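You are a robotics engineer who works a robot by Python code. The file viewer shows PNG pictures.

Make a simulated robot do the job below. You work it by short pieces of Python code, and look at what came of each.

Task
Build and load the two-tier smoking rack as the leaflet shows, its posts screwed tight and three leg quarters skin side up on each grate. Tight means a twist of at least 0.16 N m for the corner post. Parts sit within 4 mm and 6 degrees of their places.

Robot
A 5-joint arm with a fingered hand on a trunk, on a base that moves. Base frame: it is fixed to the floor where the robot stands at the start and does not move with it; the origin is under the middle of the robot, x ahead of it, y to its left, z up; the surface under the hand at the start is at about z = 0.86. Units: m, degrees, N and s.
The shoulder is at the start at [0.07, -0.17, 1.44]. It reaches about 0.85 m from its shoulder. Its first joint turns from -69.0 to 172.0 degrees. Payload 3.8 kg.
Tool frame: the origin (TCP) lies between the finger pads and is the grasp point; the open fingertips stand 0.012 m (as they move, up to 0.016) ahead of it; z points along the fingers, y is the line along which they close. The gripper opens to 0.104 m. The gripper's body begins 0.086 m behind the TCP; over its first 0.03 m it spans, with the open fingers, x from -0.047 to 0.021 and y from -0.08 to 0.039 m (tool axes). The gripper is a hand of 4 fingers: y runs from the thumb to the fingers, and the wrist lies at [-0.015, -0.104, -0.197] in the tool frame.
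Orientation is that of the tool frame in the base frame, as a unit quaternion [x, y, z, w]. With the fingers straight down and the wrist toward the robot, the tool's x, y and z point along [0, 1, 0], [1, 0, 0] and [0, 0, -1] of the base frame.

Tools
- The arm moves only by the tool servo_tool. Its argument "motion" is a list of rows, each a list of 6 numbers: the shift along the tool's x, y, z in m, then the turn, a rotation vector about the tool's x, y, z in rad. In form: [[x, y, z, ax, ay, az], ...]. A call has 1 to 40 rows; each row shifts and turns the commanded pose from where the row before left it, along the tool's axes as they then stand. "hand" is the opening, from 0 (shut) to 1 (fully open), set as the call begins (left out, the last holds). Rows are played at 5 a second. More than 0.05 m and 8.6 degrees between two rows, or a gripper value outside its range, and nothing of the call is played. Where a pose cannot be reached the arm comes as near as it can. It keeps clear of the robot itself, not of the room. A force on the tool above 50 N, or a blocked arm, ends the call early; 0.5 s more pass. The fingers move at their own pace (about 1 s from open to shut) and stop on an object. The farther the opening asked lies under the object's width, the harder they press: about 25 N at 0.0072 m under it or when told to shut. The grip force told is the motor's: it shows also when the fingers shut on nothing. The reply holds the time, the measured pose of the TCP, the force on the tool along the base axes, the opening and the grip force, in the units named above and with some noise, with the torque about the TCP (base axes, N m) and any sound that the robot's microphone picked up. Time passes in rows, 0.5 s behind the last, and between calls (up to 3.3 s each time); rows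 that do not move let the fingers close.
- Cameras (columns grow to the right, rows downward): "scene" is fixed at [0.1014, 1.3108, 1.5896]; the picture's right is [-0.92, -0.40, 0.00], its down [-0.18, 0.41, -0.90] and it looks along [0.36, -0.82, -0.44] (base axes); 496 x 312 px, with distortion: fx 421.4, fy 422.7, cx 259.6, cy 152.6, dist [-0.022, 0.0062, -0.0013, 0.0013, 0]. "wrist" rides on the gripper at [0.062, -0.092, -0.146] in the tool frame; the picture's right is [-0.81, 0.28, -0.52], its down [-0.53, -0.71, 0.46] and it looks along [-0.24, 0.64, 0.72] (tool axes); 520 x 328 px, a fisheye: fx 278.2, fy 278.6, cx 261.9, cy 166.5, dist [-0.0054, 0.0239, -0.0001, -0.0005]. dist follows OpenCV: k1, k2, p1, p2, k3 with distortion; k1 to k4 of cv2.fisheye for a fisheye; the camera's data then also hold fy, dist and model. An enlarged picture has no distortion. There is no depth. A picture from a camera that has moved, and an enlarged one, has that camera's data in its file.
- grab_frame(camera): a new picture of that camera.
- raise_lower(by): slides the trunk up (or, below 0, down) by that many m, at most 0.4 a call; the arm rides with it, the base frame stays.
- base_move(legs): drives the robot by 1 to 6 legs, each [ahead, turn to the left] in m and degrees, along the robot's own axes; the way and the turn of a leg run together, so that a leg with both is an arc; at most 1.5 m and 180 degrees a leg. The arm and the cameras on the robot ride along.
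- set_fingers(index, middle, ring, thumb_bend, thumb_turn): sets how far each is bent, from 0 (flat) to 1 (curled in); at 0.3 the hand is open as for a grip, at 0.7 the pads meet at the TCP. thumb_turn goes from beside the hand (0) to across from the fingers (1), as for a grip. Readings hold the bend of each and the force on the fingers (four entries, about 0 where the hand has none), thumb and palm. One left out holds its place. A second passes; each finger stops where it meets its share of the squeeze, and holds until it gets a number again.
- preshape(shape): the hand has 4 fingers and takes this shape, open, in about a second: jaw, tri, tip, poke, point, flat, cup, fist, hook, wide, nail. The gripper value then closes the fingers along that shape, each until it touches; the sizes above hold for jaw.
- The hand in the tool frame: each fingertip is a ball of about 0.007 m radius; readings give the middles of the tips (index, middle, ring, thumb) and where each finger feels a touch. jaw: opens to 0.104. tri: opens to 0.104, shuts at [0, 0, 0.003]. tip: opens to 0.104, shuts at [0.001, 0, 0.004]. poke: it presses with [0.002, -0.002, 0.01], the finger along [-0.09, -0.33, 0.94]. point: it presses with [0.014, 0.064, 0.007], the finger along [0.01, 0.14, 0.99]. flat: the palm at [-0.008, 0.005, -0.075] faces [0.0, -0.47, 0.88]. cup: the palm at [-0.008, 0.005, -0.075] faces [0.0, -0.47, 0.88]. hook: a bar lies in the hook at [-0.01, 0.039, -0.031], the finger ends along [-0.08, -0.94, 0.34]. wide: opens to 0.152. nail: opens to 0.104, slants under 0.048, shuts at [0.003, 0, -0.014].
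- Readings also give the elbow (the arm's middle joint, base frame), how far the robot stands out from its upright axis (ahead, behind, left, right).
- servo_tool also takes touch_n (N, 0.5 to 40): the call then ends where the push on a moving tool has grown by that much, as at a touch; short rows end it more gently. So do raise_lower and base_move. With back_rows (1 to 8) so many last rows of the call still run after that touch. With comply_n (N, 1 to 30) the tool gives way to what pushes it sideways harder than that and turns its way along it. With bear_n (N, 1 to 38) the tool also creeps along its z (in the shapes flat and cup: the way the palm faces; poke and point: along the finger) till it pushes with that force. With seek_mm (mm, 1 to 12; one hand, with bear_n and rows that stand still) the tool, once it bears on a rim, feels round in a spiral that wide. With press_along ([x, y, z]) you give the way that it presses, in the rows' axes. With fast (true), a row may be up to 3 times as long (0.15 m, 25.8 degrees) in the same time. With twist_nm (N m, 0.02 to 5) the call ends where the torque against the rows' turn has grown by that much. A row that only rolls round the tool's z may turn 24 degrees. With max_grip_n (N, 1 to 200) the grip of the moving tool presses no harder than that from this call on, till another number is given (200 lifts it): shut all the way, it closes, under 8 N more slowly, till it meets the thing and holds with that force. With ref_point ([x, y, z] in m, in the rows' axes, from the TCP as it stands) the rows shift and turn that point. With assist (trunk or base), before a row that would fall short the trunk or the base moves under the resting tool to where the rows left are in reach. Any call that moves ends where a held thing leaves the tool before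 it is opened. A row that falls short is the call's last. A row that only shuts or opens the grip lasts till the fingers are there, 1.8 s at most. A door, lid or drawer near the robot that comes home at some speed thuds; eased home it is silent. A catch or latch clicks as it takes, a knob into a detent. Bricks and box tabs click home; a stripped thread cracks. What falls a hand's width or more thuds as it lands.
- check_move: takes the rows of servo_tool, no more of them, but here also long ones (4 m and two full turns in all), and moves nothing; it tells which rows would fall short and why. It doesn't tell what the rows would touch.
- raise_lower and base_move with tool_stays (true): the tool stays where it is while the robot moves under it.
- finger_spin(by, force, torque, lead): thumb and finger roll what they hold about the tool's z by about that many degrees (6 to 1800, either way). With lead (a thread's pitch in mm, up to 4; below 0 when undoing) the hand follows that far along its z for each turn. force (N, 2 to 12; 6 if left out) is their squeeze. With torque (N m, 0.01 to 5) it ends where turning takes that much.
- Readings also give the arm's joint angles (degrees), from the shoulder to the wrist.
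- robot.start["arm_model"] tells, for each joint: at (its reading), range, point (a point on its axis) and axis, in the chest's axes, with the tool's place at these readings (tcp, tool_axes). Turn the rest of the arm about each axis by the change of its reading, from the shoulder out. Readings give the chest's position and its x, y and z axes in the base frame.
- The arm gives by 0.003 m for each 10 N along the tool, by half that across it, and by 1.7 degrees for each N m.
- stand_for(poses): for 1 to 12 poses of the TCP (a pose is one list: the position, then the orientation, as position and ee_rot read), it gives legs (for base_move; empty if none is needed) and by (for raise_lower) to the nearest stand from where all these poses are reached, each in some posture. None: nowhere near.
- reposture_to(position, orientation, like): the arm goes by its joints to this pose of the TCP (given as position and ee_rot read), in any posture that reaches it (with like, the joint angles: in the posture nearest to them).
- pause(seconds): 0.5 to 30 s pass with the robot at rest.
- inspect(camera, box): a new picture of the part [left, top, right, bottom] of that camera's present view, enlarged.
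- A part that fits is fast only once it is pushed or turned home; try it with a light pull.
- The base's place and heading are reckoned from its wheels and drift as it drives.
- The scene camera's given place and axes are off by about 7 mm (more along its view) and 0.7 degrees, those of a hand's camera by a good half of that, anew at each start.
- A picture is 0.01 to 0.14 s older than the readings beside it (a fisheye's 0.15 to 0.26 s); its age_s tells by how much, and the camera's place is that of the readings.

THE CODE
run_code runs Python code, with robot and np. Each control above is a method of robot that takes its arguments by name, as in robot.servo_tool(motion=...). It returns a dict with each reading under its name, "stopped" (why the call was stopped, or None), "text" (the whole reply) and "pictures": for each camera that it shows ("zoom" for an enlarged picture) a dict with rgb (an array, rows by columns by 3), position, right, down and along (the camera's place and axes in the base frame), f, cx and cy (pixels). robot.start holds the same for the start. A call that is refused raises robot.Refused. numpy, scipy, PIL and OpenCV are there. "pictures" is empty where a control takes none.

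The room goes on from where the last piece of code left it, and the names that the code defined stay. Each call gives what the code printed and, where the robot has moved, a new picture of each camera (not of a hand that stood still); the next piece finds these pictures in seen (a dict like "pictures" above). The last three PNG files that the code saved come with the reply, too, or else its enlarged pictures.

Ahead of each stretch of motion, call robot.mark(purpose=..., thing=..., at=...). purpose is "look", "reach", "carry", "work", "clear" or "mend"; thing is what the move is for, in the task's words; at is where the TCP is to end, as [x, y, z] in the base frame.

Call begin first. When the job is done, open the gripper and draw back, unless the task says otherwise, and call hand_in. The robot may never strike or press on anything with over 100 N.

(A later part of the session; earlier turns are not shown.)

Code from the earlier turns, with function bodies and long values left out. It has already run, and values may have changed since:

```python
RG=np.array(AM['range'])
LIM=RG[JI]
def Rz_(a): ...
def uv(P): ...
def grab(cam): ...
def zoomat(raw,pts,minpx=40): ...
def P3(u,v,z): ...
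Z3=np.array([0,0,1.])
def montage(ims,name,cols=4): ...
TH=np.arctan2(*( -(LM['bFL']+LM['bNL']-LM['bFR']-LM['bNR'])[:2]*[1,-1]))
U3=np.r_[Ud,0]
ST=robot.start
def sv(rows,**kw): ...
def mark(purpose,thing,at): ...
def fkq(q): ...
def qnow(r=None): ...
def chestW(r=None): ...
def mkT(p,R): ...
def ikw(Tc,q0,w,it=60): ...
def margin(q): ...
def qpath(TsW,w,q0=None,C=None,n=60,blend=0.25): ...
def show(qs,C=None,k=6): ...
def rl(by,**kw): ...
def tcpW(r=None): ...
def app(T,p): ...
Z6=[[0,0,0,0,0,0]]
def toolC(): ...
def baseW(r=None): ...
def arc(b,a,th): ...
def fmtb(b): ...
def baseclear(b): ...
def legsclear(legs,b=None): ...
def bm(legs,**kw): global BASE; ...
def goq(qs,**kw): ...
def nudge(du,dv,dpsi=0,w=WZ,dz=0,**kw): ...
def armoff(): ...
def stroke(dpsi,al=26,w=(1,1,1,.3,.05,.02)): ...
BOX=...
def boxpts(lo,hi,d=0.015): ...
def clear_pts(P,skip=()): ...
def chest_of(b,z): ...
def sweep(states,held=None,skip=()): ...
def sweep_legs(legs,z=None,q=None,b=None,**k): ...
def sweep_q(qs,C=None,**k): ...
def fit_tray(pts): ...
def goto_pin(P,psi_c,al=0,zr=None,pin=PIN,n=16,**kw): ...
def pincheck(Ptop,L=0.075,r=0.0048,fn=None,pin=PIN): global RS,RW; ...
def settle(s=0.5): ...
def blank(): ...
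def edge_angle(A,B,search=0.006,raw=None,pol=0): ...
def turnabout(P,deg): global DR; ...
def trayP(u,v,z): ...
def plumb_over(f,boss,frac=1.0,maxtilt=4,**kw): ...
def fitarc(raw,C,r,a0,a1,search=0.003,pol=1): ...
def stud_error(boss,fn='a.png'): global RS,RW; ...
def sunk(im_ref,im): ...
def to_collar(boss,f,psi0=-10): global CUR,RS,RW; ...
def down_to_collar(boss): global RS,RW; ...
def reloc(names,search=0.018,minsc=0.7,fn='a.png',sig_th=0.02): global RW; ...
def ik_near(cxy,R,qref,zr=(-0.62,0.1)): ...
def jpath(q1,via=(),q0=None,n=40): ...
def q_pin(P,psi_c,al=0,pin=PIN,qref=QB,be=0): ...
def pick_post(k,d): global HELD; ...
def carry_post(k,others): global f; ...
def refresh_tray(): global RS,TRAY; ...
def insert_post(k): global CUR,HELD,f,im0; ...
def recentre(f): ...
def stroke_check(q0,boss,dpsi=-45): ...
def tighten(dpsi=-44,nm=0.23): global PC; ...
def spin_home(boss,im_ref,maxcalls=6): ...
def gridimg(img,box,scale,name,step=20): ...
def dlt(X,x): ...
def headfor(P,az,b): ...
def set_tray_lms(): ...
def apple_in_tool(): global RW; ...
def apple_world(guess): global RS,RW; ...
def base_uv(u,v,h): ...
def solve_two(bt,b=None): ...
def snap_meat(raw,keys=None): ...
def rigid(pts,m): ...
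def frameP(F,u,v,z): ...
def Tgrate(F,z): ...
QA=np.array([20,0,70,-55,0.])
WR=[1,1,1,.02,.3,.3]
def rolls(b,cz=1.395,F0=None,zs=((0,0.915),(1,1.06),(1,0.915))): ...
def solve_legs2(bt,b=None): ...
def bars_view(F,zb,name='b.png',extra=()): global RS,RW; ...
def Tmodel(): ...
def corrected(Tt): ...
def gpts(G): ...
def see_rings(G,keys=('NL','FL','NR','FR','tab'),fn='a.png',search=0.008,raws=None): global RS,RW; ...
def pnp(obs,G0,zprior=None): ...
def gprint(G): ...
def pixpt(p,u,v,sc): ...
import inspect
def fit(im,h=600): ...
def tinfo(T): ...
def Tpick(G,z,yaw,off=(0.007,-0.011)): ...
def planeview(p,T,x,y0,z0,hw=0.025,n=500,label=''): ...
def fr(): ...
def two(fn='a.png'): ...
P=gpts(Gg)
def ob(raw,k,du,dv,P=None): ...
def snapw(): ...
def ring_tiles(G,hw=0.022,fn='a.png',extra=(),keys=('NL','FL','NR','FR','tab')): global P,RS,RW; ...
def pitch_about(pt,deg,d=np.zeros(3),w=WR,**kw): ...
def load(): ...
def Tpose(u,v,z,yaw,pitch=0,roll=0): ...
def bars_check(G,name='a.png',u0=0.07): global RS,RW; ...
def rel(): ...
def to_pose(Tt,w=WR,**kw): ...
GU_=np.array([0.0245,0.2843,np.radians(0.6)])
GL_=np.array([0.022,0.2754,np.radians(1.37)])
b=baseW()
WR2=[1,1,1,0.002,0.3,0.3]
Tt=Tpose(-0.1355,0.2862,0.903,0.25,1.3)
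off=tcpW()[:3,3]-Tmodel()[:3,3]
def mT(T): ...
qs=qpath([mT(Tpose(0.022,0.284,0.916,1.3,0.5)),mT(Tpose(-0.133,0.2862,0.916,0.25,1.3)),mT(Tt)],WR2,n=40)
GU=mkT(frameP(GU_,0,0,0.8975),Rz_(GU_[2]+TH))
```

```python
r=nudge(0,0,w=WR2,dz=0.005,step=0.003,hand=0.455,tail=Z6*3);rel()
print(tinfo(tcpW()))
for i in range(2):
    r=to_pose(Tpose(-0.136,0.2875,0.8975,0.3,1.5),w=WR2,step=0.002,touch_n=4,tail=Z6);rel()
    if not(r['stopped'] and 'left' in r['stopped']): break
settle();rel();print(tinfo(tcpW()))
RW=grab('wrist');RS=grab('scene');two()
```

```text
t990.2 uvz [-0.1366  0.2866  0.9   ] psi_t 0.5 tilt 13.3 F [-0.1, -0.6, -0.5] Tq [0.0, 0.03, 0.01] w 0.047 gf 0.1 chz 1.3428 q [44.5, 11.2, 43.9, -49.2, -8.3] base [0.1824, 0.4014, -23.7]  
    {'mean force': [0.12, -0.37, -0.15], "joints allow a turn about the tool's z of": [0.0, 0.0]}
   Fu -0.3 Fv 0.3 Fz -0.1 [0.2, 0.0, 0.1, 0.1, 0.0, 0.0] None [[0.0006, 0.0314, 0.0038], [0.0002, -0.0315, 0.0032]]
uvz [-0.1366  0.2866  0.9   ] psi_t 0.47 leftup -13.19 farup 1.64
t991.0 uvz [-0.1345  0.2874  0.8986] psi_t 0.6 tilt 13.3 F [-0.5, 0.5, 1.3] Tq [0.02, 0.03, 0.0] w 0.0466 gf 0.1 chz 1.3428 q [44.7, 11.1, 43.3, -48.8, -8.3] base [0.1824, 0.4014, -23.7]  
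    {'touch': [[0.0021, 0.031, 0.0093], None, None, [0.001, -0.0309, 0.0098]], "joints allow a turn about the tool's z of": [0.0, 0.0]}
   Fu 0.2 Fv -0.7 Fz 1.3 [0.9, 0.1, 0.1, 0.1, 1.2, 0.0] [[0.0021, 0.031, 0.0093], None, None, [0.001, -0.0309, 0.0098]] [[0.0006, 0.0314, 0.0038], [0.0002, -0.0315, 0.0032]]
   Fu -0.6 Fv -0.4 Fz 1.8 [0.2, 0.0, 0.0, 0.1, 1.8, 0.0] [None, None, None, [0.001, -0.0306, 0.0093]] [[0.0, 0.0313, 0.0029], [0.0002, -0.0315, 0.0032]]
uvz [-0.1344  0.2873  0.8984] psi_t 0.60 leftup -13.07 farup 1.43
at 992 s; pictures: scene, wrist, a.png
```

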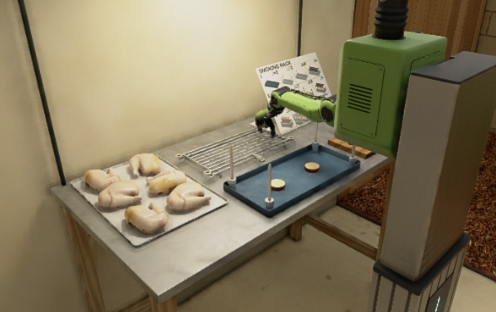

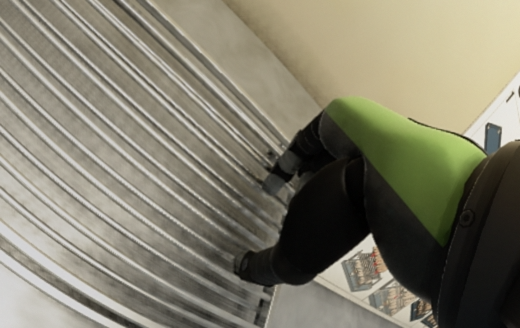

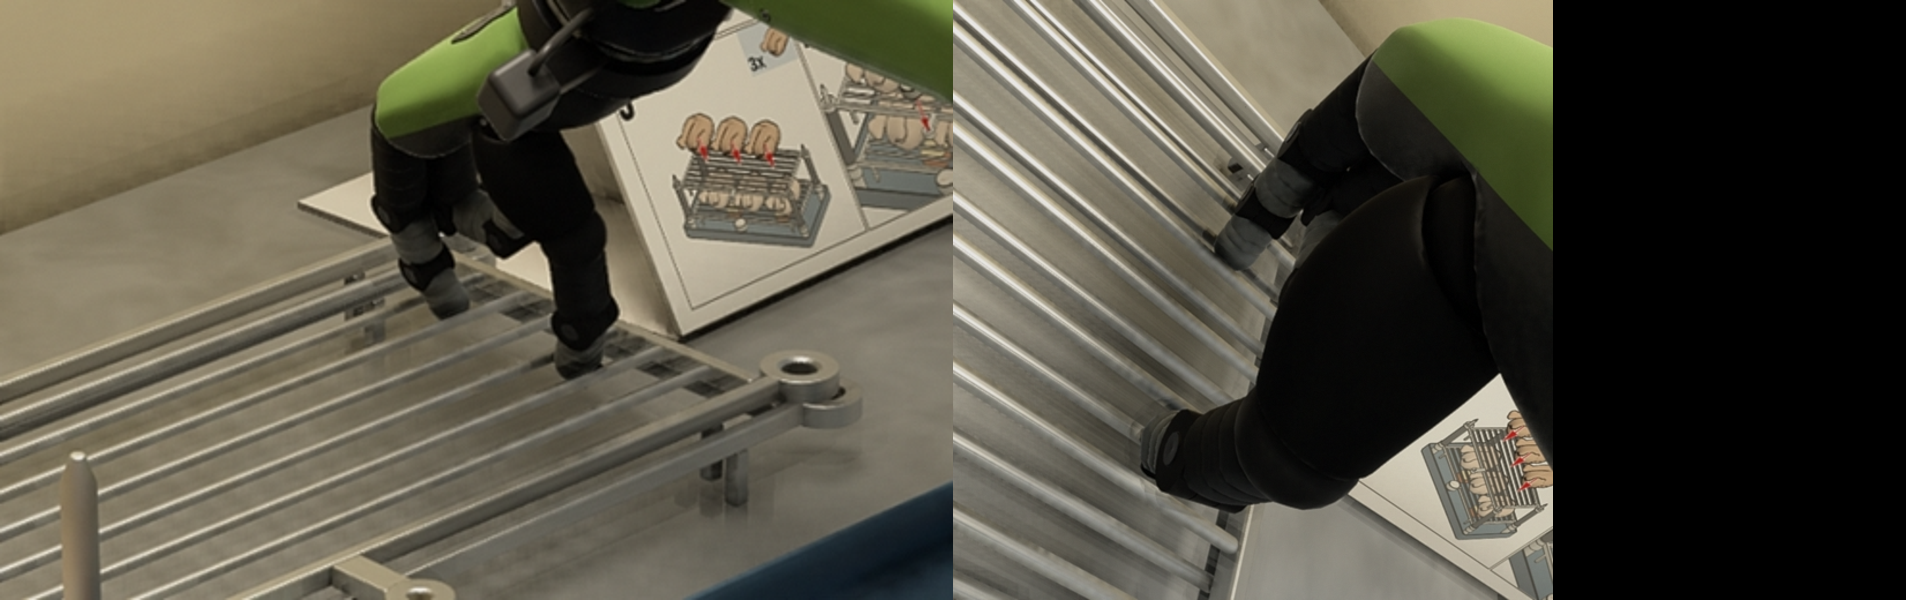

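```python
r=nudge(0,0,w=WR2,dz=-0.002,step=0.002);rel()
r=sv(Z6*4,hand=0,max_grip_n=25);rel()
settle();rel();print(tinfo(tcpW()))
RW=grab('wrist');RS=grab('scene');two()
```

```text
t992.2 uvz [-0.1343  0.2875  0.8983] psi_t 0.7 tilt 13.1 F [-1.3, 0.8, 3.8] Tq [0.0, 0.01, 0.02] w 0.0463 gf 0.2 chz 1.3432 q [44.8, 11.1, 43.0, -48.5, -8.3] base [0.1824, 0.4014, -23.7]  
    {'touch': [[0.0022, 0.0308, 0.0093], None, None, [0.0014, -0.031, 0.0091]], "joints allow a turn about the tool's z of": [0.0, 0.0]}
   Fu 0.2 Fv -1.5 Fz 3.8 [1.6, 0.1, 0.0, 0.1, 2.6, 0.1] [[0.0022, 0.0308, 0.0093], None, None, [0.0014, -0.031, 0.0091]] [[-0.0002, 0.0305, 0.004], [0.0002, -0.0315, 0.0032]]
t993.8 uvz [-0.1349  0.2887  0.8988] psi_t 0.6 tilt 13.1 F [-0.4, 0.7, 0.7] Tq [-0.01, -0.01, 0.0] w 0.0118 gf 25.1 chz 1.3441 q [44.8, 11.1, 43.0, -48.4, -8.2] base [0.1825, 0.4014, -23.7] STOP: stopped in row 4: the held thing left the tool; the commanded pose is now the measured one
    {'mean force': [-0.49, 0.18, 5.26], "joints allow a turn about the tool's z of": [0.0, 0.0], 'stopped in row 4': 'the held thing left the tool; the commanded pose is now the measured one'}
   Fu -0.0 Fv -0.5 Fz 5.3 [0.0, 0.1, 0.1, 0.0, 0.1, 0.1] None [[0.003, -0.0023, -0.0014], [-0.0042, 0.0004, -0.0045]]
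   Fu -0.1 Fv -1.4 Fz 1.5 [0.0, 0.0, 0.0, 0.0, 0.0, 0.0] None [[0.0025, -0.0013, 0.0024], [-0.005, 0.0013, 0.0014]]
uvz [-0.134   0.288   0.8994] psi_t 0.58 leftup -12.99 farup 1.75
at 995 s; pictures: scene, wrist, a.png
```

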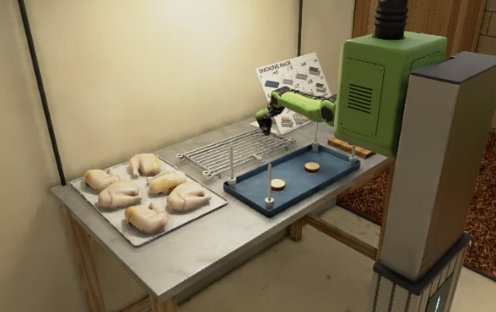

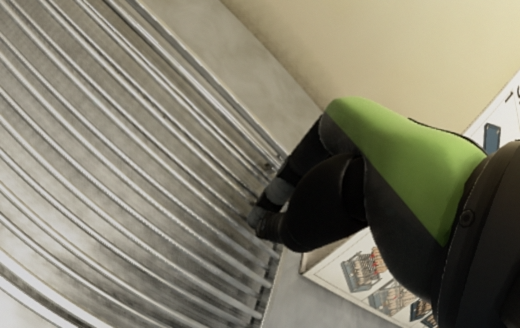

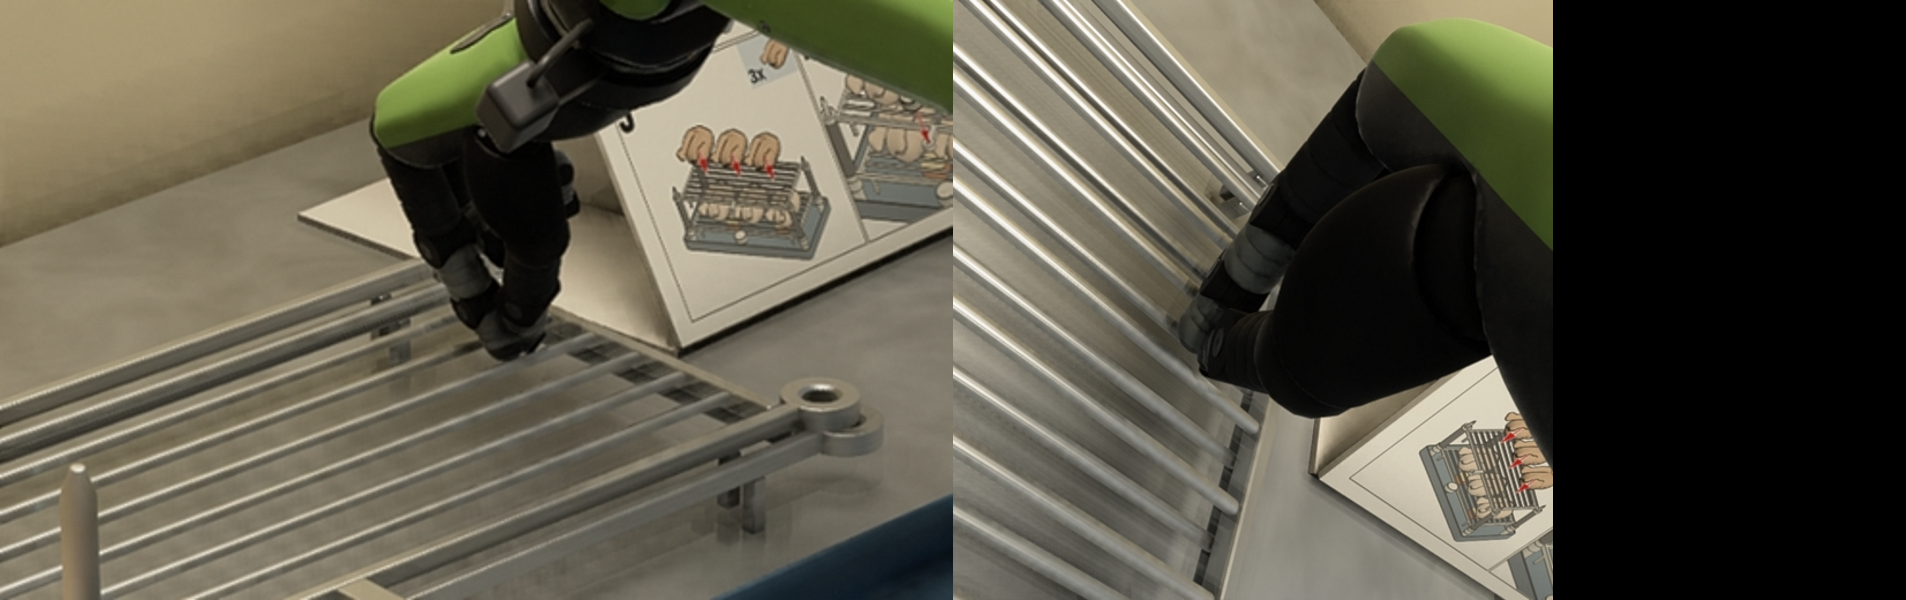

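```python
Gg=mkT(frameP(GU_,0,-0.004,0.8975),Rz_(GU_[2]+TH))
ring_tiles(Gg,fn='a.png');PU=dict(P)
GL=mkT(frameP(GL_,0,-0.004,0.8895),Rz_(GL_[2]+TH))
ring_tiles(GL,fn='c.png');PL=dict(P)
za=zoomat(RS,np.array([P['NL']+0.03*U3-0.03*Z3,P['FL']+0.03*U3,P['NL']-0.06*U3-0.04*Z3]))
zb=zoomat(RS,np.array([P['NR']-0.02*U3-0.03*Z3,P['FR']+0.03*U3+0.01*Z3,P['NR']+0.06*U3-0.06*Z3]))
montage([fit(za['rgb'],500),fit(zb['rgb'],500)],'b.png',cols=2)
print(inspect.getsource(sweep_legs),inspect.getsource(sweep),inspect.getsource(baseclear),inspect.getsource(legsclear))
```

```text
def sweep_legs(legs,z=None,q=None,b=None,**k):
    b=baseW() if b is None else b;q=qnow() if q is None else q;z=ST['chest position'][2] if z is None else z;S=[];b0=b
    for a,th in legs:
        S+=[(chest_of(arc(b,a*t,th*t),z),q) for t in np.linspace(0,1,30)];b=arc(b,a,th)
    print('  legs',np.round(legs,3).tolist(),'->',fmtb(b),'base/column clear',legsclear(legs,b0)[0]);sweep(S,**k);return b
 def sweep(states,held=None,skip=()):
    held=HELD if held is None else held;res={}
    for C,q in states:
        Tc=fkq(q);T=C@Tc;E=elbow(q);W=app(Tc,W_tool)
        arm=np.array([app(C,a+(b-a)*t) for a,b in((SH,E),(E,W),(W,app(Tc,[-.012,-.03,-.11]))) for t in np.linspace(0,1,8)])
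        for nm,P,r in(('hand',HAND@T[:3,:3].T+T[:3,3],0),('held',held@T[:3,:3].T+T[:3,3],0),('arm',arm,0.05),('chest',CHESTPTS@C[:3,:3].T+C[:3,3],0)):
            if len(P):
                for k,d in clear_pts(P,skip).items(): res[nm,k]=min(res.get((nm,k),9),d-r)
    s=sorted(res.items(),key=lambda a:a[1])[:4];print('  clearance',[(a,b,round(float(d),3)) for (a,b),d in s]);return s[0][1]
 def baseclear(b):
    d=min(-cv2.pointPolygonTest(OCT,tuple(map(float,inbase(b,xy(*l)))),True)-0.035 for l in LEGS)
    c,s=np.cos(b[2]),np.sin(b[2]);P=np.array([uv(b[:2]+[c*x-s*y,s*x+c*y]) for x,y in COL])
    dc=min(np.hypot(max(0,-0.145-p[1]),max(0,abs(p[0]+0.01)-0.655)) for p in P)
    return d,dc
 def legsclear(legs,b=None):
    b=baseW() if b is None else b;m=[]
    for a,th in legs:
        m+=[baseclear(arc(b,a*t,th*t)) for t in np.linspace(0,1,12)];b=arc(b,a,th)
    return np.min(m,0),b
at 995 s; pictures: a.png, c.png, b.png
```

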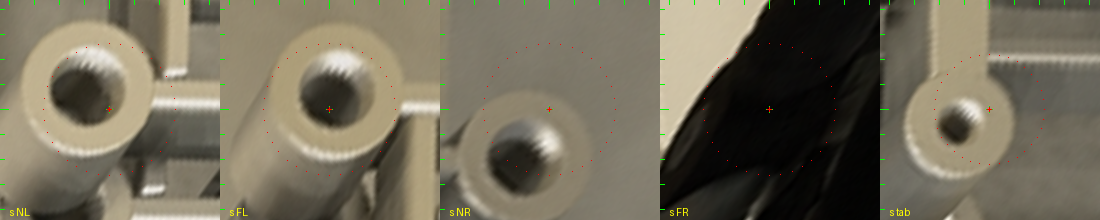

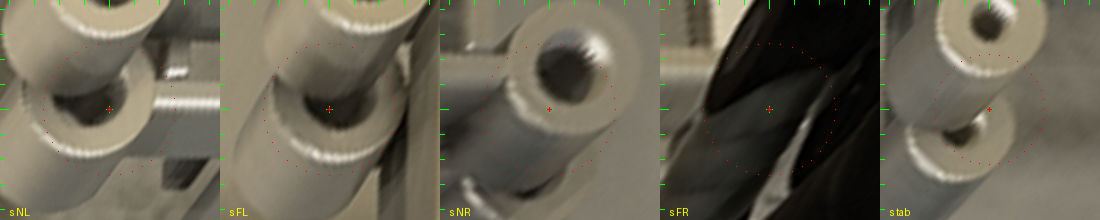

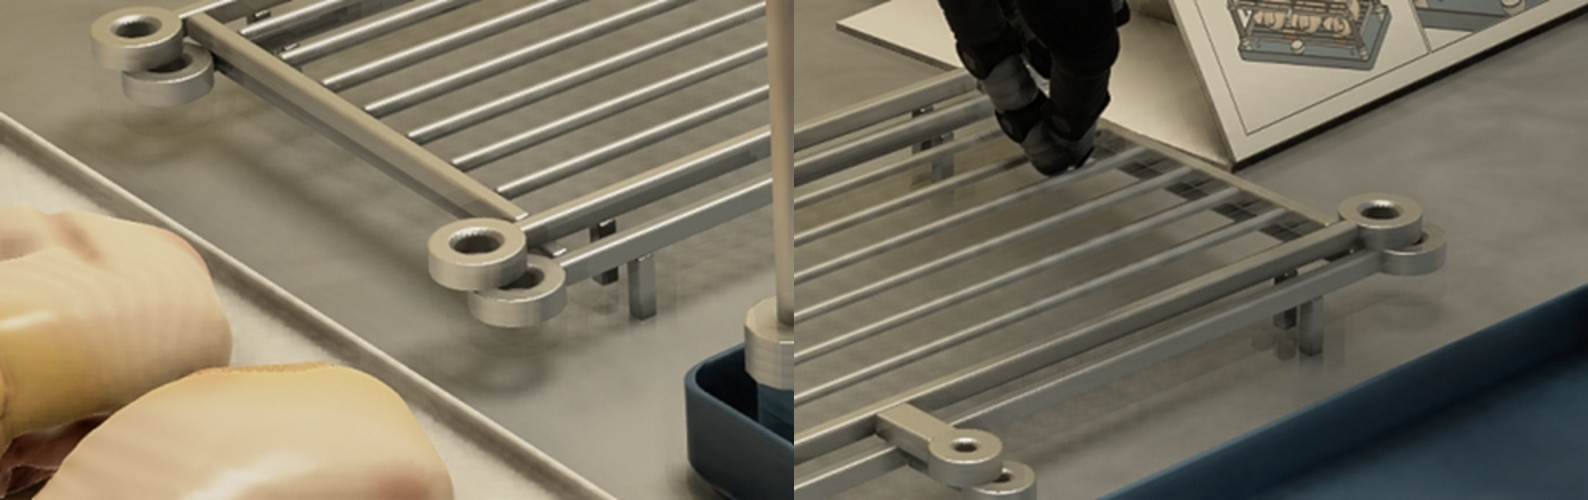

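```python
GU_=np.array([0.026,0.2778,np.radians(-1.29)]);GL_=np.array([0.0235,0.268,np.radians(-0.55)])
BOX['grates']=(-0.2,0.25,0.13,0.38,0.899)
b0=baseW()
for a_ in(0.05,0.07,0.10):
  b=arc(b0,a_,0);print('ahead',a_,fmtb(b),legsclear([[a_,0]],b0)[0])
  for cz,(u_,v_,z,yaw,p_) in [(1.343,(-0.1155,0.341,0.893,-1.3,-10)),(1.30,(-0.1155,0.341,0.893,-1.3,-10)),(1.26,(-0.1155,0.341,0.893,-1.3,-10)),(1.45,(0.0026,0,1.07,0.34,0)),(1.488,(0.0026,0,1.07,0.34,0)),(1.40,(0.0026,0,0.905,0.34,0)),(1.488,(0.0026,0,1.15,0.34,0))]:
    C=chest_of(b,cz);q,e=ikw(np.linalg.inv(C)@Tpose(u_,v_,z,yaw,p_),QA,WR2);print('  ',cz,tinfo(C@fkq(q)),q.round(1),'err %.4f margin %.1f'%(np.linalg.norm(e[:3]),margin(q)))
blank()
```

```text
ahead 0.05 uv [ 0.1572 -0.3849] head_t 1.5 [0.1904 0.2667]
   1.343 uvz [-0.1121  0.3315  0.8969] psi_t -2.41 leftup -7.09 farup -9.56 [ 66.    9.6   3.7 -42.   -6.8] err 0.0108 margin 1.7
   1.3 uvz [-0.1155  0.341   0.893 ] psi_t -2.69 leftup -8.07 farup -9.50 [ 59.    9.9  26.8 -58.1  -6.4] err 0.0000 margin 24.8
   1.26 uvz [-0.1155  0.341   0.893 ] psi_t -2.76 leftup -8.51 farup -9.47 [ 57.3  10.2  38.3 -67.9  -6.4] err 0.0000 margin 33.2
   1.45 uvz [ 0.0026 -0.      1.07  ] psi_t 0.34 leftup -0.91 farup 0.02 [-10.4   2.1 139.7 -92.3   2. ] err 0.0000 margin 4.3
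   1.488 uvz [ 0.0026 -0.      1.07  ] psi_t 0.34 leftup -0.73 farup 0.02 [-14.2   2.1 134.1 -82.9   2.1] err 0.0000 margin 9.9
   1.4 uvz [ 0.0026 -0.      0.905 ] psi_t 0.34 leftup -0.42 farup 0.01 [-18.1   1.8 120.9 -65.9   2.2] err 0.0000 margin 23.1
   1.488 uvz [ 0.0026 -0.      1.15  ] psi_t 0.34 leftup -1.10 farup 0.02 [  -4.5    2.1  145.1 -103.6    1.7] err 0.0000 margin -1.1
ahead 0.07 uv [ 0.1578 -0.3649] head_t 1.5 [0.1758 0.2467]
   1.343 uvz [-0.1155  0.341   0.893 ] psi_t -2.78 leftup -8.60 farup -9.46 [ 52.6   9.9  31.1 -56.   -5.6] err 0.0000 margin 29.1
   1.3 uvz [-0.1155  0.341   0.893 ] psi_t -2.87 leftup -9.15 farup -9.42 [ 50.6  10.2  43.7 -66.6  -5.7] err 0.0000 margin 33.2
   1.26 uvz [-0.1155  0.341   0.893 ] psi_t -2.92 leftup -9.45 farup -9.40 [ 51.   10.6  50.8 -74.1  -6. ] err 0.0000 margin 33.6
   1.45 uvz [ 0.0026 -0.      1.07  ] psi_t 0.34 leftup -0.91 farup 0.02 [-14.1   2.3 142.8 -91.6   2.2] err 0.0000 margin 1.2
   1.488 uvz [ 0.0026 -0.      1.07  ] psi_t 0.34 leftup -0.71 farup 0.01 [-18.    2.2 136.9 -82.    2.3] err 0.0000 margin 7.1
   1.4 uvz [ 0.0026 -0.      0.905 ] psi_t 0.34 leftup -0.38 farup 0.01 [-21.7   1.9 123.4 -64.8   2.4] err 0.0000 margin 20.6
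   1.488 uvz [ 0.0026 -0.      1.15  ] psi_t 0.34 leftup -1.13 farup 0.02 [  -7.9    2.3  148.4 -103.5    1.9] err 0.0000 margin -4.4
ahead 0.1 uv [ 0.1586 -0.3349] head_t 1.5 [0.154  0.2167]
   1.343 uvz [-0.1155  0.341   0.893 ] psi_t -2.99 leftup -9.86 farup -9.36 [ 42.3  10.4  50.8 -65.5  -4.7] err 0.0000 margin 33.4
   1.3 uvz [-0.1155  0.341   0.893 ] psi_t -3.06 leftup -10.32 farup -9.33 [ 42.6  10.8  58.9 -73.7  -5. ] err 0.0000 margin 33.8
   1.26 uvz [-0.1155  0.341   0.893 ] psi_t -3.11 leftup -10.63 farup -9.30 [ 44.   11.2  64.3 -80.5  -5.5] err 0.0000 margin 34.2
   1.45 uvz [ 0.0026 -0.      1.07  ] psi_t 0.34 leftup -0.88 farup 0.02 [-20.1   2.6 146.9 -89.9   2.6] err 0.0000 margin -2.9
   1.488 uvz [ 0.0026 -0.      1.07  ] psi_t 0.34 leftup -0.66 farup 0.01 [-23.9   2.5 140.8 -79.9   2.8] err 0.0000 margin 3.2
   1.4 uvz [ 0.0026 -0.      0.905 ] psi_t 0.34 leftup -0.30 farup 0.01 [-27.2   2.2 126.7 -62.6   2.7] err 0.0000 margin 17.3
   1.488 uvz [ 0.0026 -0.      1.15  ] psi_t 0.34 leftup -1.14 farup 0.02 [ -13.6    2.5  153.1 -102.5    2.2] err 0.0000 margin -9.1
at 995 s; pictures: z.png
```

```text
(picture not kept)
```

```python
def ydir(yaw,pitch): a=np.radians(yaw)+TH;p=np.radians(pitch);return np.array([np.cos(a)*np.cos(p),np.sin(a)*np.cos(p),np.sin(p)])
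def iky(P,y,q0,C,pin=np.zeros(3)):
    def f(q):
        T=C@fkq(q);return np.r_[app(T,pin)-P,0.3*(T[:3,1]-y)]
    q=np.array(q0,float)
    for i in range(40):
        e=f(q);J=np.array([(f(q+1e-3*np.eye(5)[j])-e)/np.radians(1e-3) for j in range(5)]).T
        dq=-np.linalg.solve(J.T@J+1e-8*np.eye(5),J.T@e);n=abs(dq).max();q+=np.degrees(dq)*min(1,0.15/(n+1e-12))
        if n<1e-7: break
    return q,np.linalg.norm(f(q))
def ystate(T=None,pin=np.zeros(3)):
    T=Tmodel() if T is None else T;P=app(T,pin);y=T[:3,1]
    return np.r_[uv(P[:2]),P[2],np.degrees(np.arctan2(y[1],y[0])-TH),np.degrees(np.arcsin(y[2]))]
def ypath(W,pin=np.zeros(3),C=None,q0=None,n=30,blend=0.3):
    """W: waypoints (u,v,z,yaw,pitch) of the tool point pin in the joint model; roll is free"""
    C=chestW() if C is None else C;q=qnow() if q0 is None else q0
    W=np.array([ystate(C@fkq(q),pin)]+list(W),float);d=np.maximum(np.linalg.norm(np.diff(W,axis=0)*[1,1,1,.003,.003],axis=1),1e-6);s=np.r_[0,np.cumsum(d)]
    at=lambda x:np.array([np.interp(x,s,W[:,j]) for j in range(5)]);qs=[q];bad=0
    for x in np.linspace(0,s[-1],n)[1:]:
        w=at(x)
        for i in range(1,len(W)-1):
            b=0.45*min(d[i-1],d[i],blend)
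            if abs(x-s[i])<b: t=(x-s[i]+b)/(2*b);w=(1-t)**2*at(s[i]-b)+2*t*(1-t)*W[i]+t*t*at(s[i]+b)
        q,e=iky(P3(*w[:3]),ydir(w[3],w[4]),q,C,pin);qs.append(q);bad=max(bad,e)
    qs=np.array(qs)
    if bad>0.0005 or min(map(margin,qs))<1: print('PATH WARNING res %.4f margin %.1f'%(bad,min(map(margin,qs))))
    return qs
def ymove(du=0,dv=0,dz=0,dyaw=0,dp=0,pin=np.zeros(3),**kw):
    return goq(ypath([ystate(None,pin)+[du,dv,dz,dyaw,dp]],pin,n=8),**kw)
mark('mend','grate',P3(-0.1155,0.341,0.915))
s0=ystate();qs=ypath([s0+[0,0,0.03,0,0],[-0.1165,0.291,0.962,-1.3,-10]]);show(qs,k=4);sweep_q(qs[6:])
r=ymove(dz=0.014,step=0.007)
qs=ypath([[-0.1165,0.291,0.962,-1.3,-10]]);r=goq(qs,step=0.02,ang=4,hand=0.47)
r=bm([[0.05,0]]);r=rl(-0.043)
settle();RW=grab('wrist');RS=grab('scene');print(tinfo(toolC()))
GU=mkT(frameP(GU_,0,0,0.8975),Rz_(GU_[2]+TH));im=bars_check(GU,u0=-0.075,name='b.png');two()
```

```text
uvz [-0.1353  0.2883  0.8997] psi_t 1 tilt 13 [ 45.  11.  43. -48.  -8.]
  uvz [-0.1348  0.2884  0.9246] psi_t 0 tilt 13 [ 44.  11.  49. -54.  -8.]
  uvz [-0.1267  0.2895  0.9444] psi_t -0 tilt 12 [ 50.  11.  45. -61.  -8.]
  uvz [-0.1165  0.291   0.962 ] psi_t -1 tilt 14 [ 58.  10.  34. -64.  -8.]
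  clearance [('hand', 'grates', 0.0), ('hand', 'table', 0.034), ('hand', 'leaflet', 0.041), ('arm', 'leaflet', 0.057)]
t996.0 uvz [-0.1362  0.2883  0.9122] psi_t 0.5 tilt 13.4 F [-0.3, -0.3, -0.2] Tq [-0.02, -0.03, -0.03] w 0.0 gf 24.9 chz 1.3442 q [44.4, 11.3, 46.5, -51.5, -8.1] base [0.1824, 0.4014, -23.7]  
    {"joints allow a turn about the tool's z of": [0.0, 0.0]}
t997.4 uvz [-0.116   0.2895  0.9618] psi_t -0.9 tilt 13.7 F [-0.2, -0.5, 0.6] Tq [0.02, 0.0, -0.03] w 0.0464 gf 0.1 chz 1.3442 q [57.6, 9.9, 34.9, -65.0, -8.3] base [0.1824, 0.4014, -23.7]  
    {"joints allow a turn about the tool's z of": [0.0, 0.0]}
t999.0 uvz [-0.1145  0.3387  0.9619] psi_t -1.0 tilt 13.5 F [0.7, -0.6, 0.1] Tq [-0.01, 0.0, 0.0] w 0.0464 gf 0.1 chz 1.3437 q [57.4, 9.9, 35.1, -65.1, -8.3] base [0.2283, 0.3799, -23.5]  
uv [ 0.1587 -0.3865] head_t 1.6
t1000.1 uvz [-0.1138  0.34    0.9193] psi_t -1.0 tilt 13.6 F [0.4, -0.8, -0.5] Tq [-0.01, 0.03, -0.02] w 0.0464 gf 0.0 chz 1.3011 q [57.5, 9.9, 35.1, -65.1, -8.3] base [0.2283, 0.3799, -23.5]  
uvz [-0.1148  0.3398  0.9202] psi_t -0.92 leftup -9.17 farup -9.84
tips in grate frame (v,u,z) mm [array([  95.2, -140.4,   13.3]), array([  32.8, -139.1,   24.6])]
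at 1001 s; pictures: scene, wrist, b.png, a.png
```

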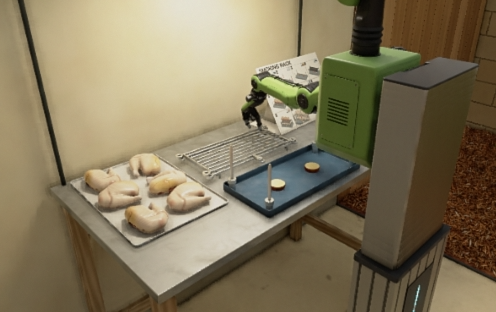

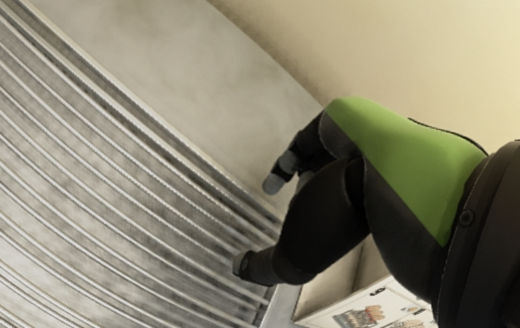

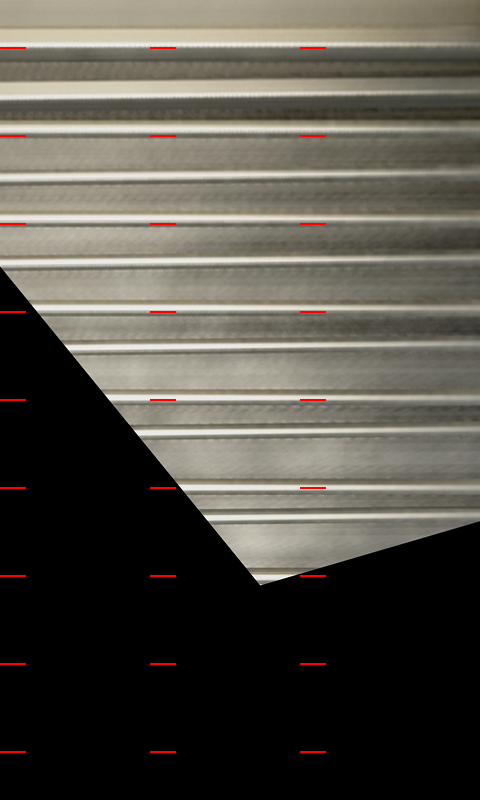

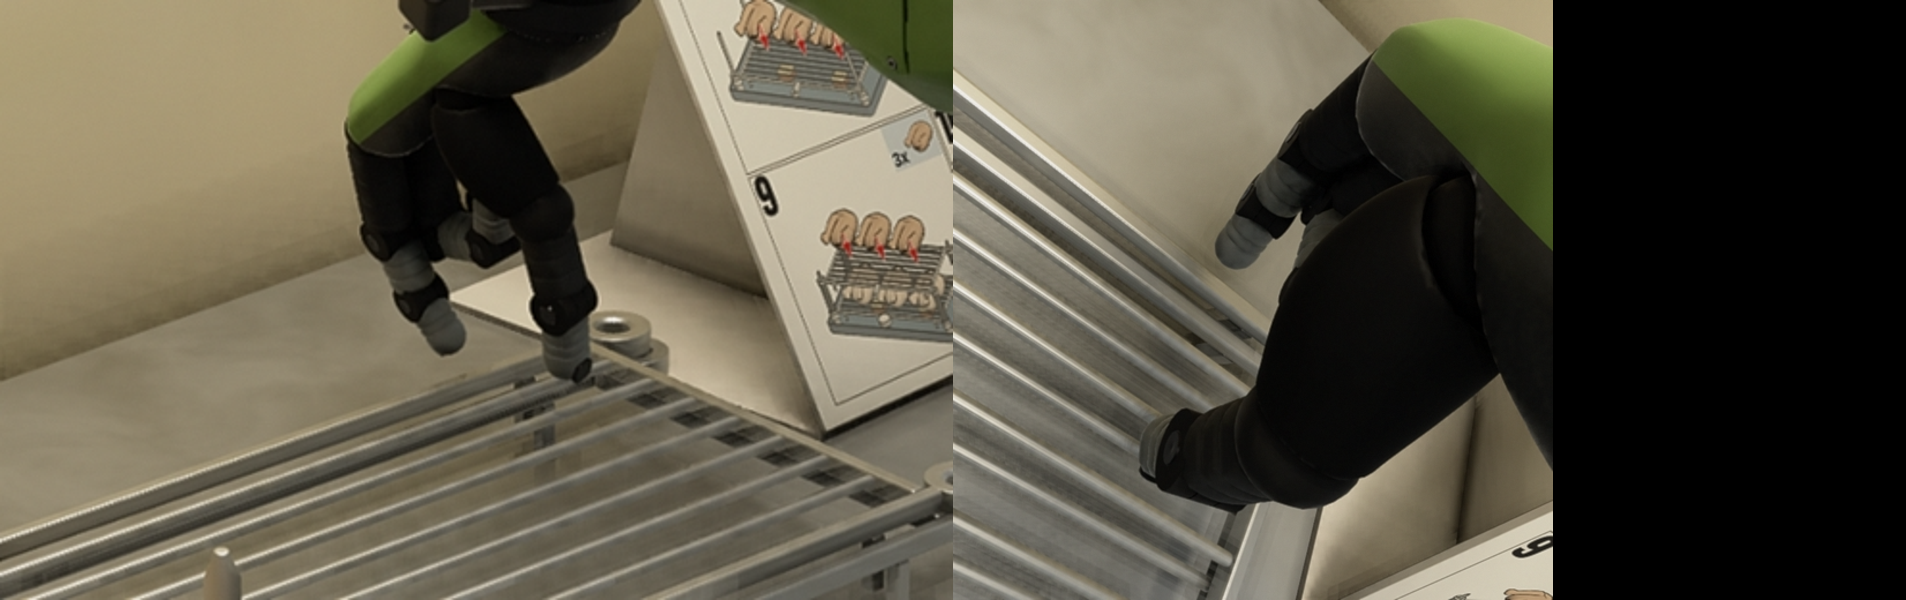

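```python
mark('mend','grate',P3(-0.115,0.342,0.893))
r=goq(ypath([ystate()+[0,0.002,-0.006,0,0],ystate()+[0,0.002,-0.029,0,0]]),step=0.004,touch_n=2.5);rel()
settle();rel();print(tinfo(tcpW()))
RW=grab('wrist');RS=grab('scene');two()
```

```text
t1003.2 uvz [-0.1128  0.3421  0.8919] psi_t -0.9 tilt 13.3 F [0.0, -0.1, 0.8] Tq [0.04, 0.04, 0.03] w 0.0496 gf 0.1 chz 1.3011 q [60.5, 9.8, 23.4, -56.3, -8.5] base [0.2283, 0.3799, -23.5] STOP: stopped in row 9: the force on the tool changed by as much as was asked; the commanded pose now lies on the row's line, as far along as the tool got
    {'touch': [None, None, None, [0.0013, -0.03, 0.0071]], "joints allow a turn about the tool's z of": [0.0, 0.0], 'stopped in row 9': "the force on the tool changed by as much as was asked; the commanded pose now lies on the row's line, as far along as the tool got"}
   Fu -0.1 Fv 0.0 Fz 0.8 [0.0, 0.0, 0.0, 0.0, 0.9, 0.0] [None, None, None, [0.0013, -0.03, 0.0071]] [[0.0, 0.0319, 0.0042], [0.0002, -0.0333, 0.0027]]
   Fu -0.5 Fv -0.6 Fz 0.7 [0.1, 0.0, 0.0, 0.1, 1.9, 0.0] [None, None, None, [0.0005, -0.0296, 0.0073]] [[0.0, 0.0319, 0.0042], [0.0001, -0.0327, 0.0031]]
uvz [-0.1127  0.3423  0.8921] psi_t -0.91 leftup -8.75 farup -9.89
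at 1004 s; pictures: scene, wrist, a.png
```

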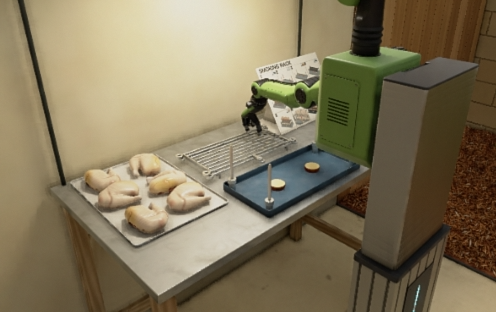

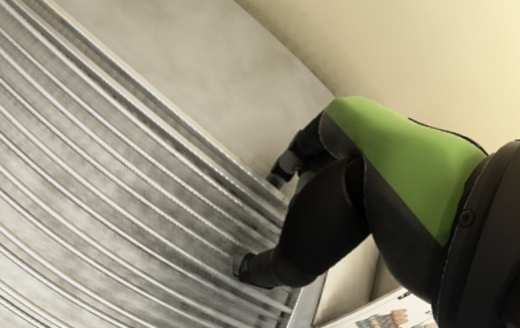

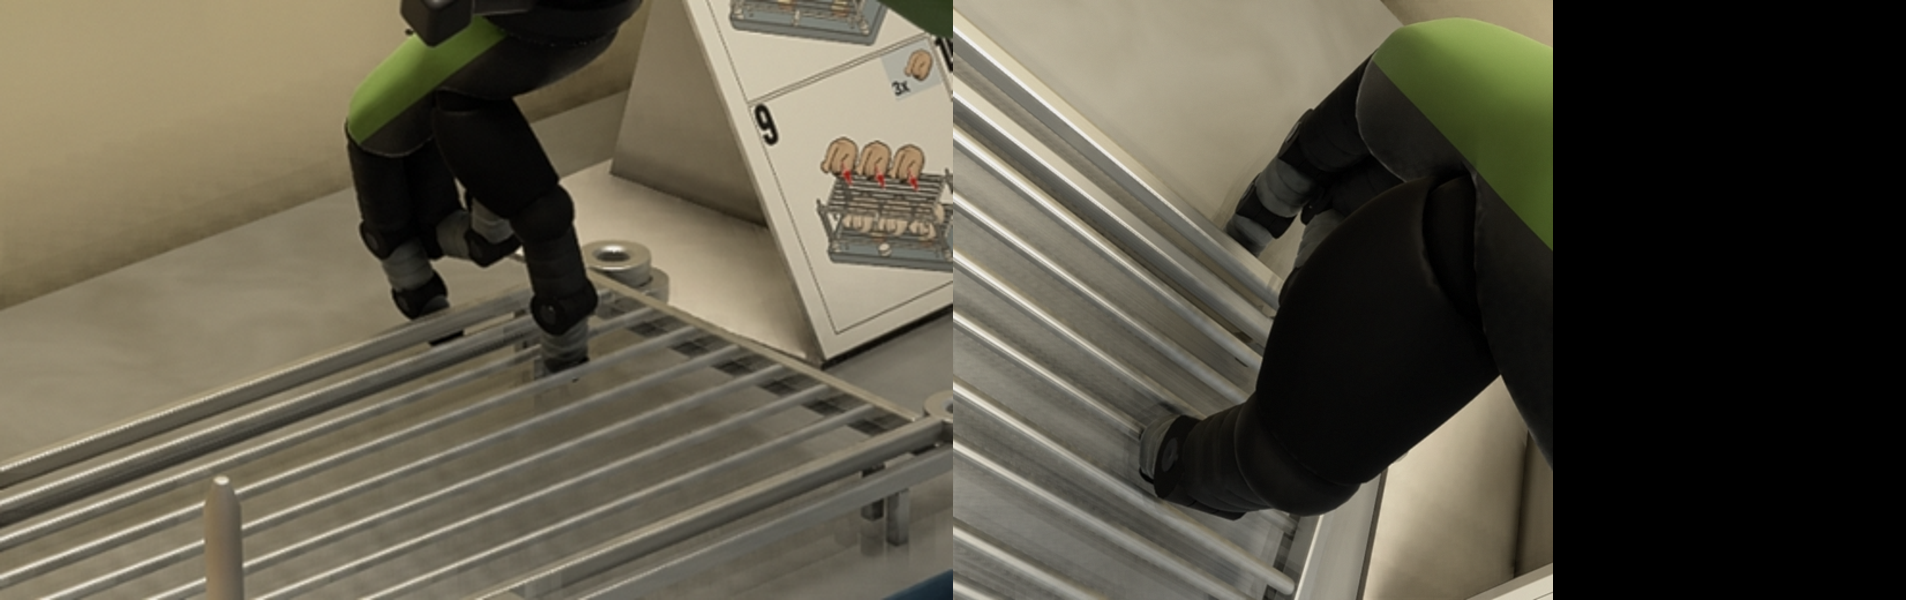

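```python
r=sv(Z6*5,hand=0,max_grip_n=9);rel();print(ST['width'],ST['grasp_force'])
ok=ST['width']>0.038 and not r['stopped']
if ok:
    th=np.array(ST['fingertips'][3])
    r=ymove(dp=5,pin=th,step=0.0015,ang=0.8,tail=Z6);rel()
settle();rel();load();print(tinfo(tcpW()))
RW=grab('wrist');RS=grab('scene');two()
```

```text
t1006.0 uvz [-0.1126  0.342   0.8917] psi_t -0.9 tilt 13.4 F [-0.4, 0.1, -0.4] Tq [0.03, 0.11, -0.01] w 0.0418 gf 9.3 chz 1.3011 q [60.5, 9.8, 23.3, -56.4, -8.5] base [0.2283, 0.3799, -23.5]  
    {'mean force': [-0.32, 0.2, 0.51], 'touch': [[-0.0002, 0.0234, -0.0015], None, None, [-0.0003, -0.0259, 0.0038]], "joints allow a turn about the tool's z of": [0.0, 0.0]}
   Fu 0.0 Fv -0.4 Fz 0.5 [8.2, 0.0, 0.0, 0.1, 10.1, 0.0] [[-0.0002, 0.0234, -0.0015], None, None, [-0.0003, -0.0259, 0.0038]] [[-0.0003, 0.0267, 0.0035], [0.0005, -0.0311, 0.0036]]
0.0418 9.3
t1008.1 uvz [-0.1137  0.3423  0.8935] psi_t -1.1 tilt 11.3 F [-0.4, 1.3, -0.5] Tq [0.15, 0.32, -0.01] w 0.0414 gf 8.6 chz 1.3011 q [52.4, 9.9, 39.0, -59.5, -7.2] base [0.2283, 0.3799, -23.5]  
    {'touch': [[-0.0001, 0.0235, 0.0017], None, None, [-0.0008, -0.027, 0.0046]], "joints allow a turn about the tool's z of": [0.0, 0.0]}
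   Fu 1.0 Fv -0.9 Fz -0.5 [10.0, 0.0, 0.0, 0.0, 12.4, 0.0] [[-0.0001, 0.0235, 0.0017], None, None, [-0.0008, -0.027, 0.0046]] [[-0.0003, 0.0267, 0.0035], [-0.0011, -0.0293, 0.0028]]
   Fu -0.3 Fv -0.7 Fz -0.1 [10.2, 0.0, 0.1, 0.1, 12.3, 0.0] [[-0.0001, 0.0246, 0.0011], None, None, [0.0003, -0.0271, 0.0052]] [[-0.0003, 0.0267, 0.0035], [-0.0005, -0.0296, 0.0027]]
   Fz -0.11 Fu -0.33 Fv -0.66  load at u 38.1 v 3295.2 mm  Tz 0.02 [10.2, 0.0, 0.1, 0.1, 12.3, 0.0]
uvz [-0.1138  0.3424  0.8934] psi_t -0.99 leftup -9.81 farup -5.48
at 1009 s; pictures: scene, wrist, a.png
```

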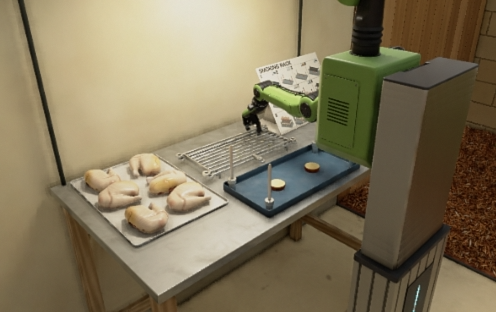

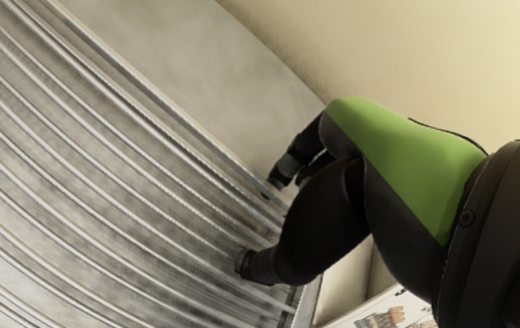

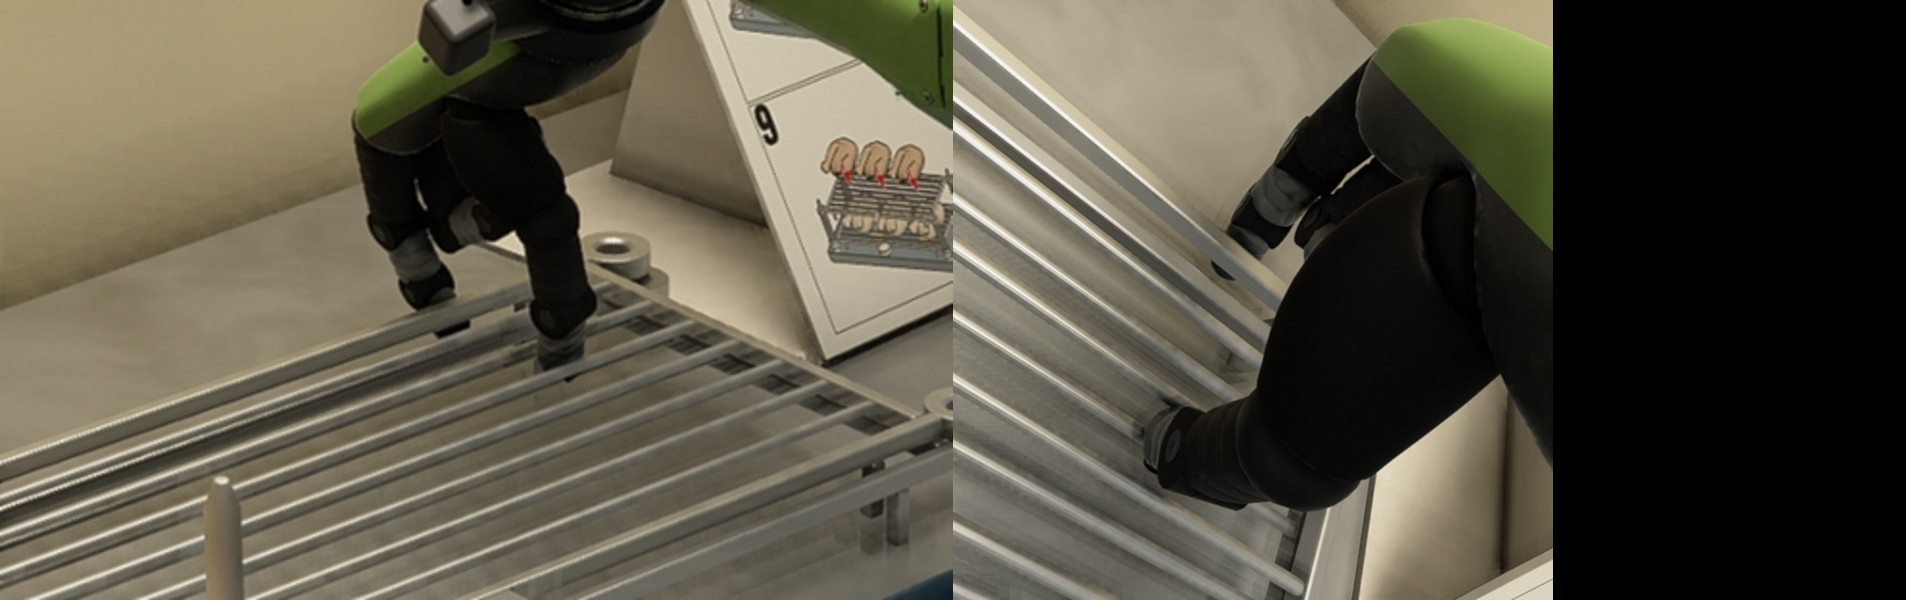

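```python
r=sv(Z6*3,max_grip_n=14);rel();print(ST['width'],ST['grasp_force'])
if ST['width']>0.036 and not r['stopped']:
    th=np.array(ST['fingertips'][3])
    r=ymove(dp=4,dz=0.001,pin=th,step=0.0015,ang=0.8,tail=Z6);rel()
settle();rel();load();print(tinfo(tcpW()))
RW=grab('wrist');RS=grab('scene');two()
```

```text
t1009.3 uvz [-0.1138  0.3424  0.8936] psi_t -0.9 tilt 11.2 F [-2.0, 0.0, 0.5] Tq [0.09, 0.21, 0.04] w 0.0411 gf 13.9 chz 1.3011 q [52.4, 9.8, 39.0, -59.4, -7.2] base [0.2283, 0.3799, -23.5]  
    {'mean force': [-1.22, -0.64, 0.19], 'touch': [[-0.0003, 0.0225, -0.0007], None, None, [0.0003, -0.0263, 0.0035]], "joints allow a turn about the tool's z of": [0.0, 0.0]}
   Fu -1.1 Fv -0.8 Fz 0.2 [12.2, 0.1, 0.0, 0.1, 17.1, 0.1] [[-0.0003, 0.0225, -0.0007], None, None, [0.0003, -0.0263, 0.0035]] [[-0.0002, 0.0252, 0.0041], [-0.0001, -0.03, 0.003]]
0.0411 13.9
t1011.1 uvz [-0.1139  0.3409  0.8963] psi_t -1.0 tilt 10.4 F [-2.1, -1.0, -0.4] Tq [0.1, 0.22, 0.0] w 0.0406 gf 14.2 chz 1.3011 q [47.7, 10.1, 47.3, -59.0, -6.3] base [0.2283, 0.3799, -23.5]  
    {'touch': [[-0.0001, 0.0229, -0.0012], None, None, [-0.0001, -0.0287, 0.0028]], "joints allow a turn about the tool's z of": [0.0, 0.0]}
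   Fu -1.8 Fv -1.5 Fz -0.4 [12.1, 0.0, 0.0, 0.0, 16.9, 0.0] [[-0.0001, 0.0229, -0.0012], None, None, [-0.0001, -0.0287, 0.0028]] [[-0.0002, 0.0252, 0.0041], [-0.0001, -0.03, 0.003]]
   Fu -1.5 Fv -2.0 Fz -0.6 [11.7, 0.0, 0.0, 0.0, 17.4, 0.1] [[-0.0003, 0.0233, -0.0011], None, None, [-0.0001, -0.0284, 0.0021]] [[-0.0002, 0.0252, 0.0041], [-0.0001, -0.03, 0.003]]
   Fz -0.62 Fu -1.48 Fv -1.98  load at u -1.4 v 339.1 mm  Tz 0.00 [11.7, 0.0, 0.0, 0.0, 17.4, 0.1]
uvz [-0.1139  0.341   0.8965] psi_t -1.11 leftup -10.29 farup -1.27
at 1012 s; pictures: scene, wrist, a.png
```

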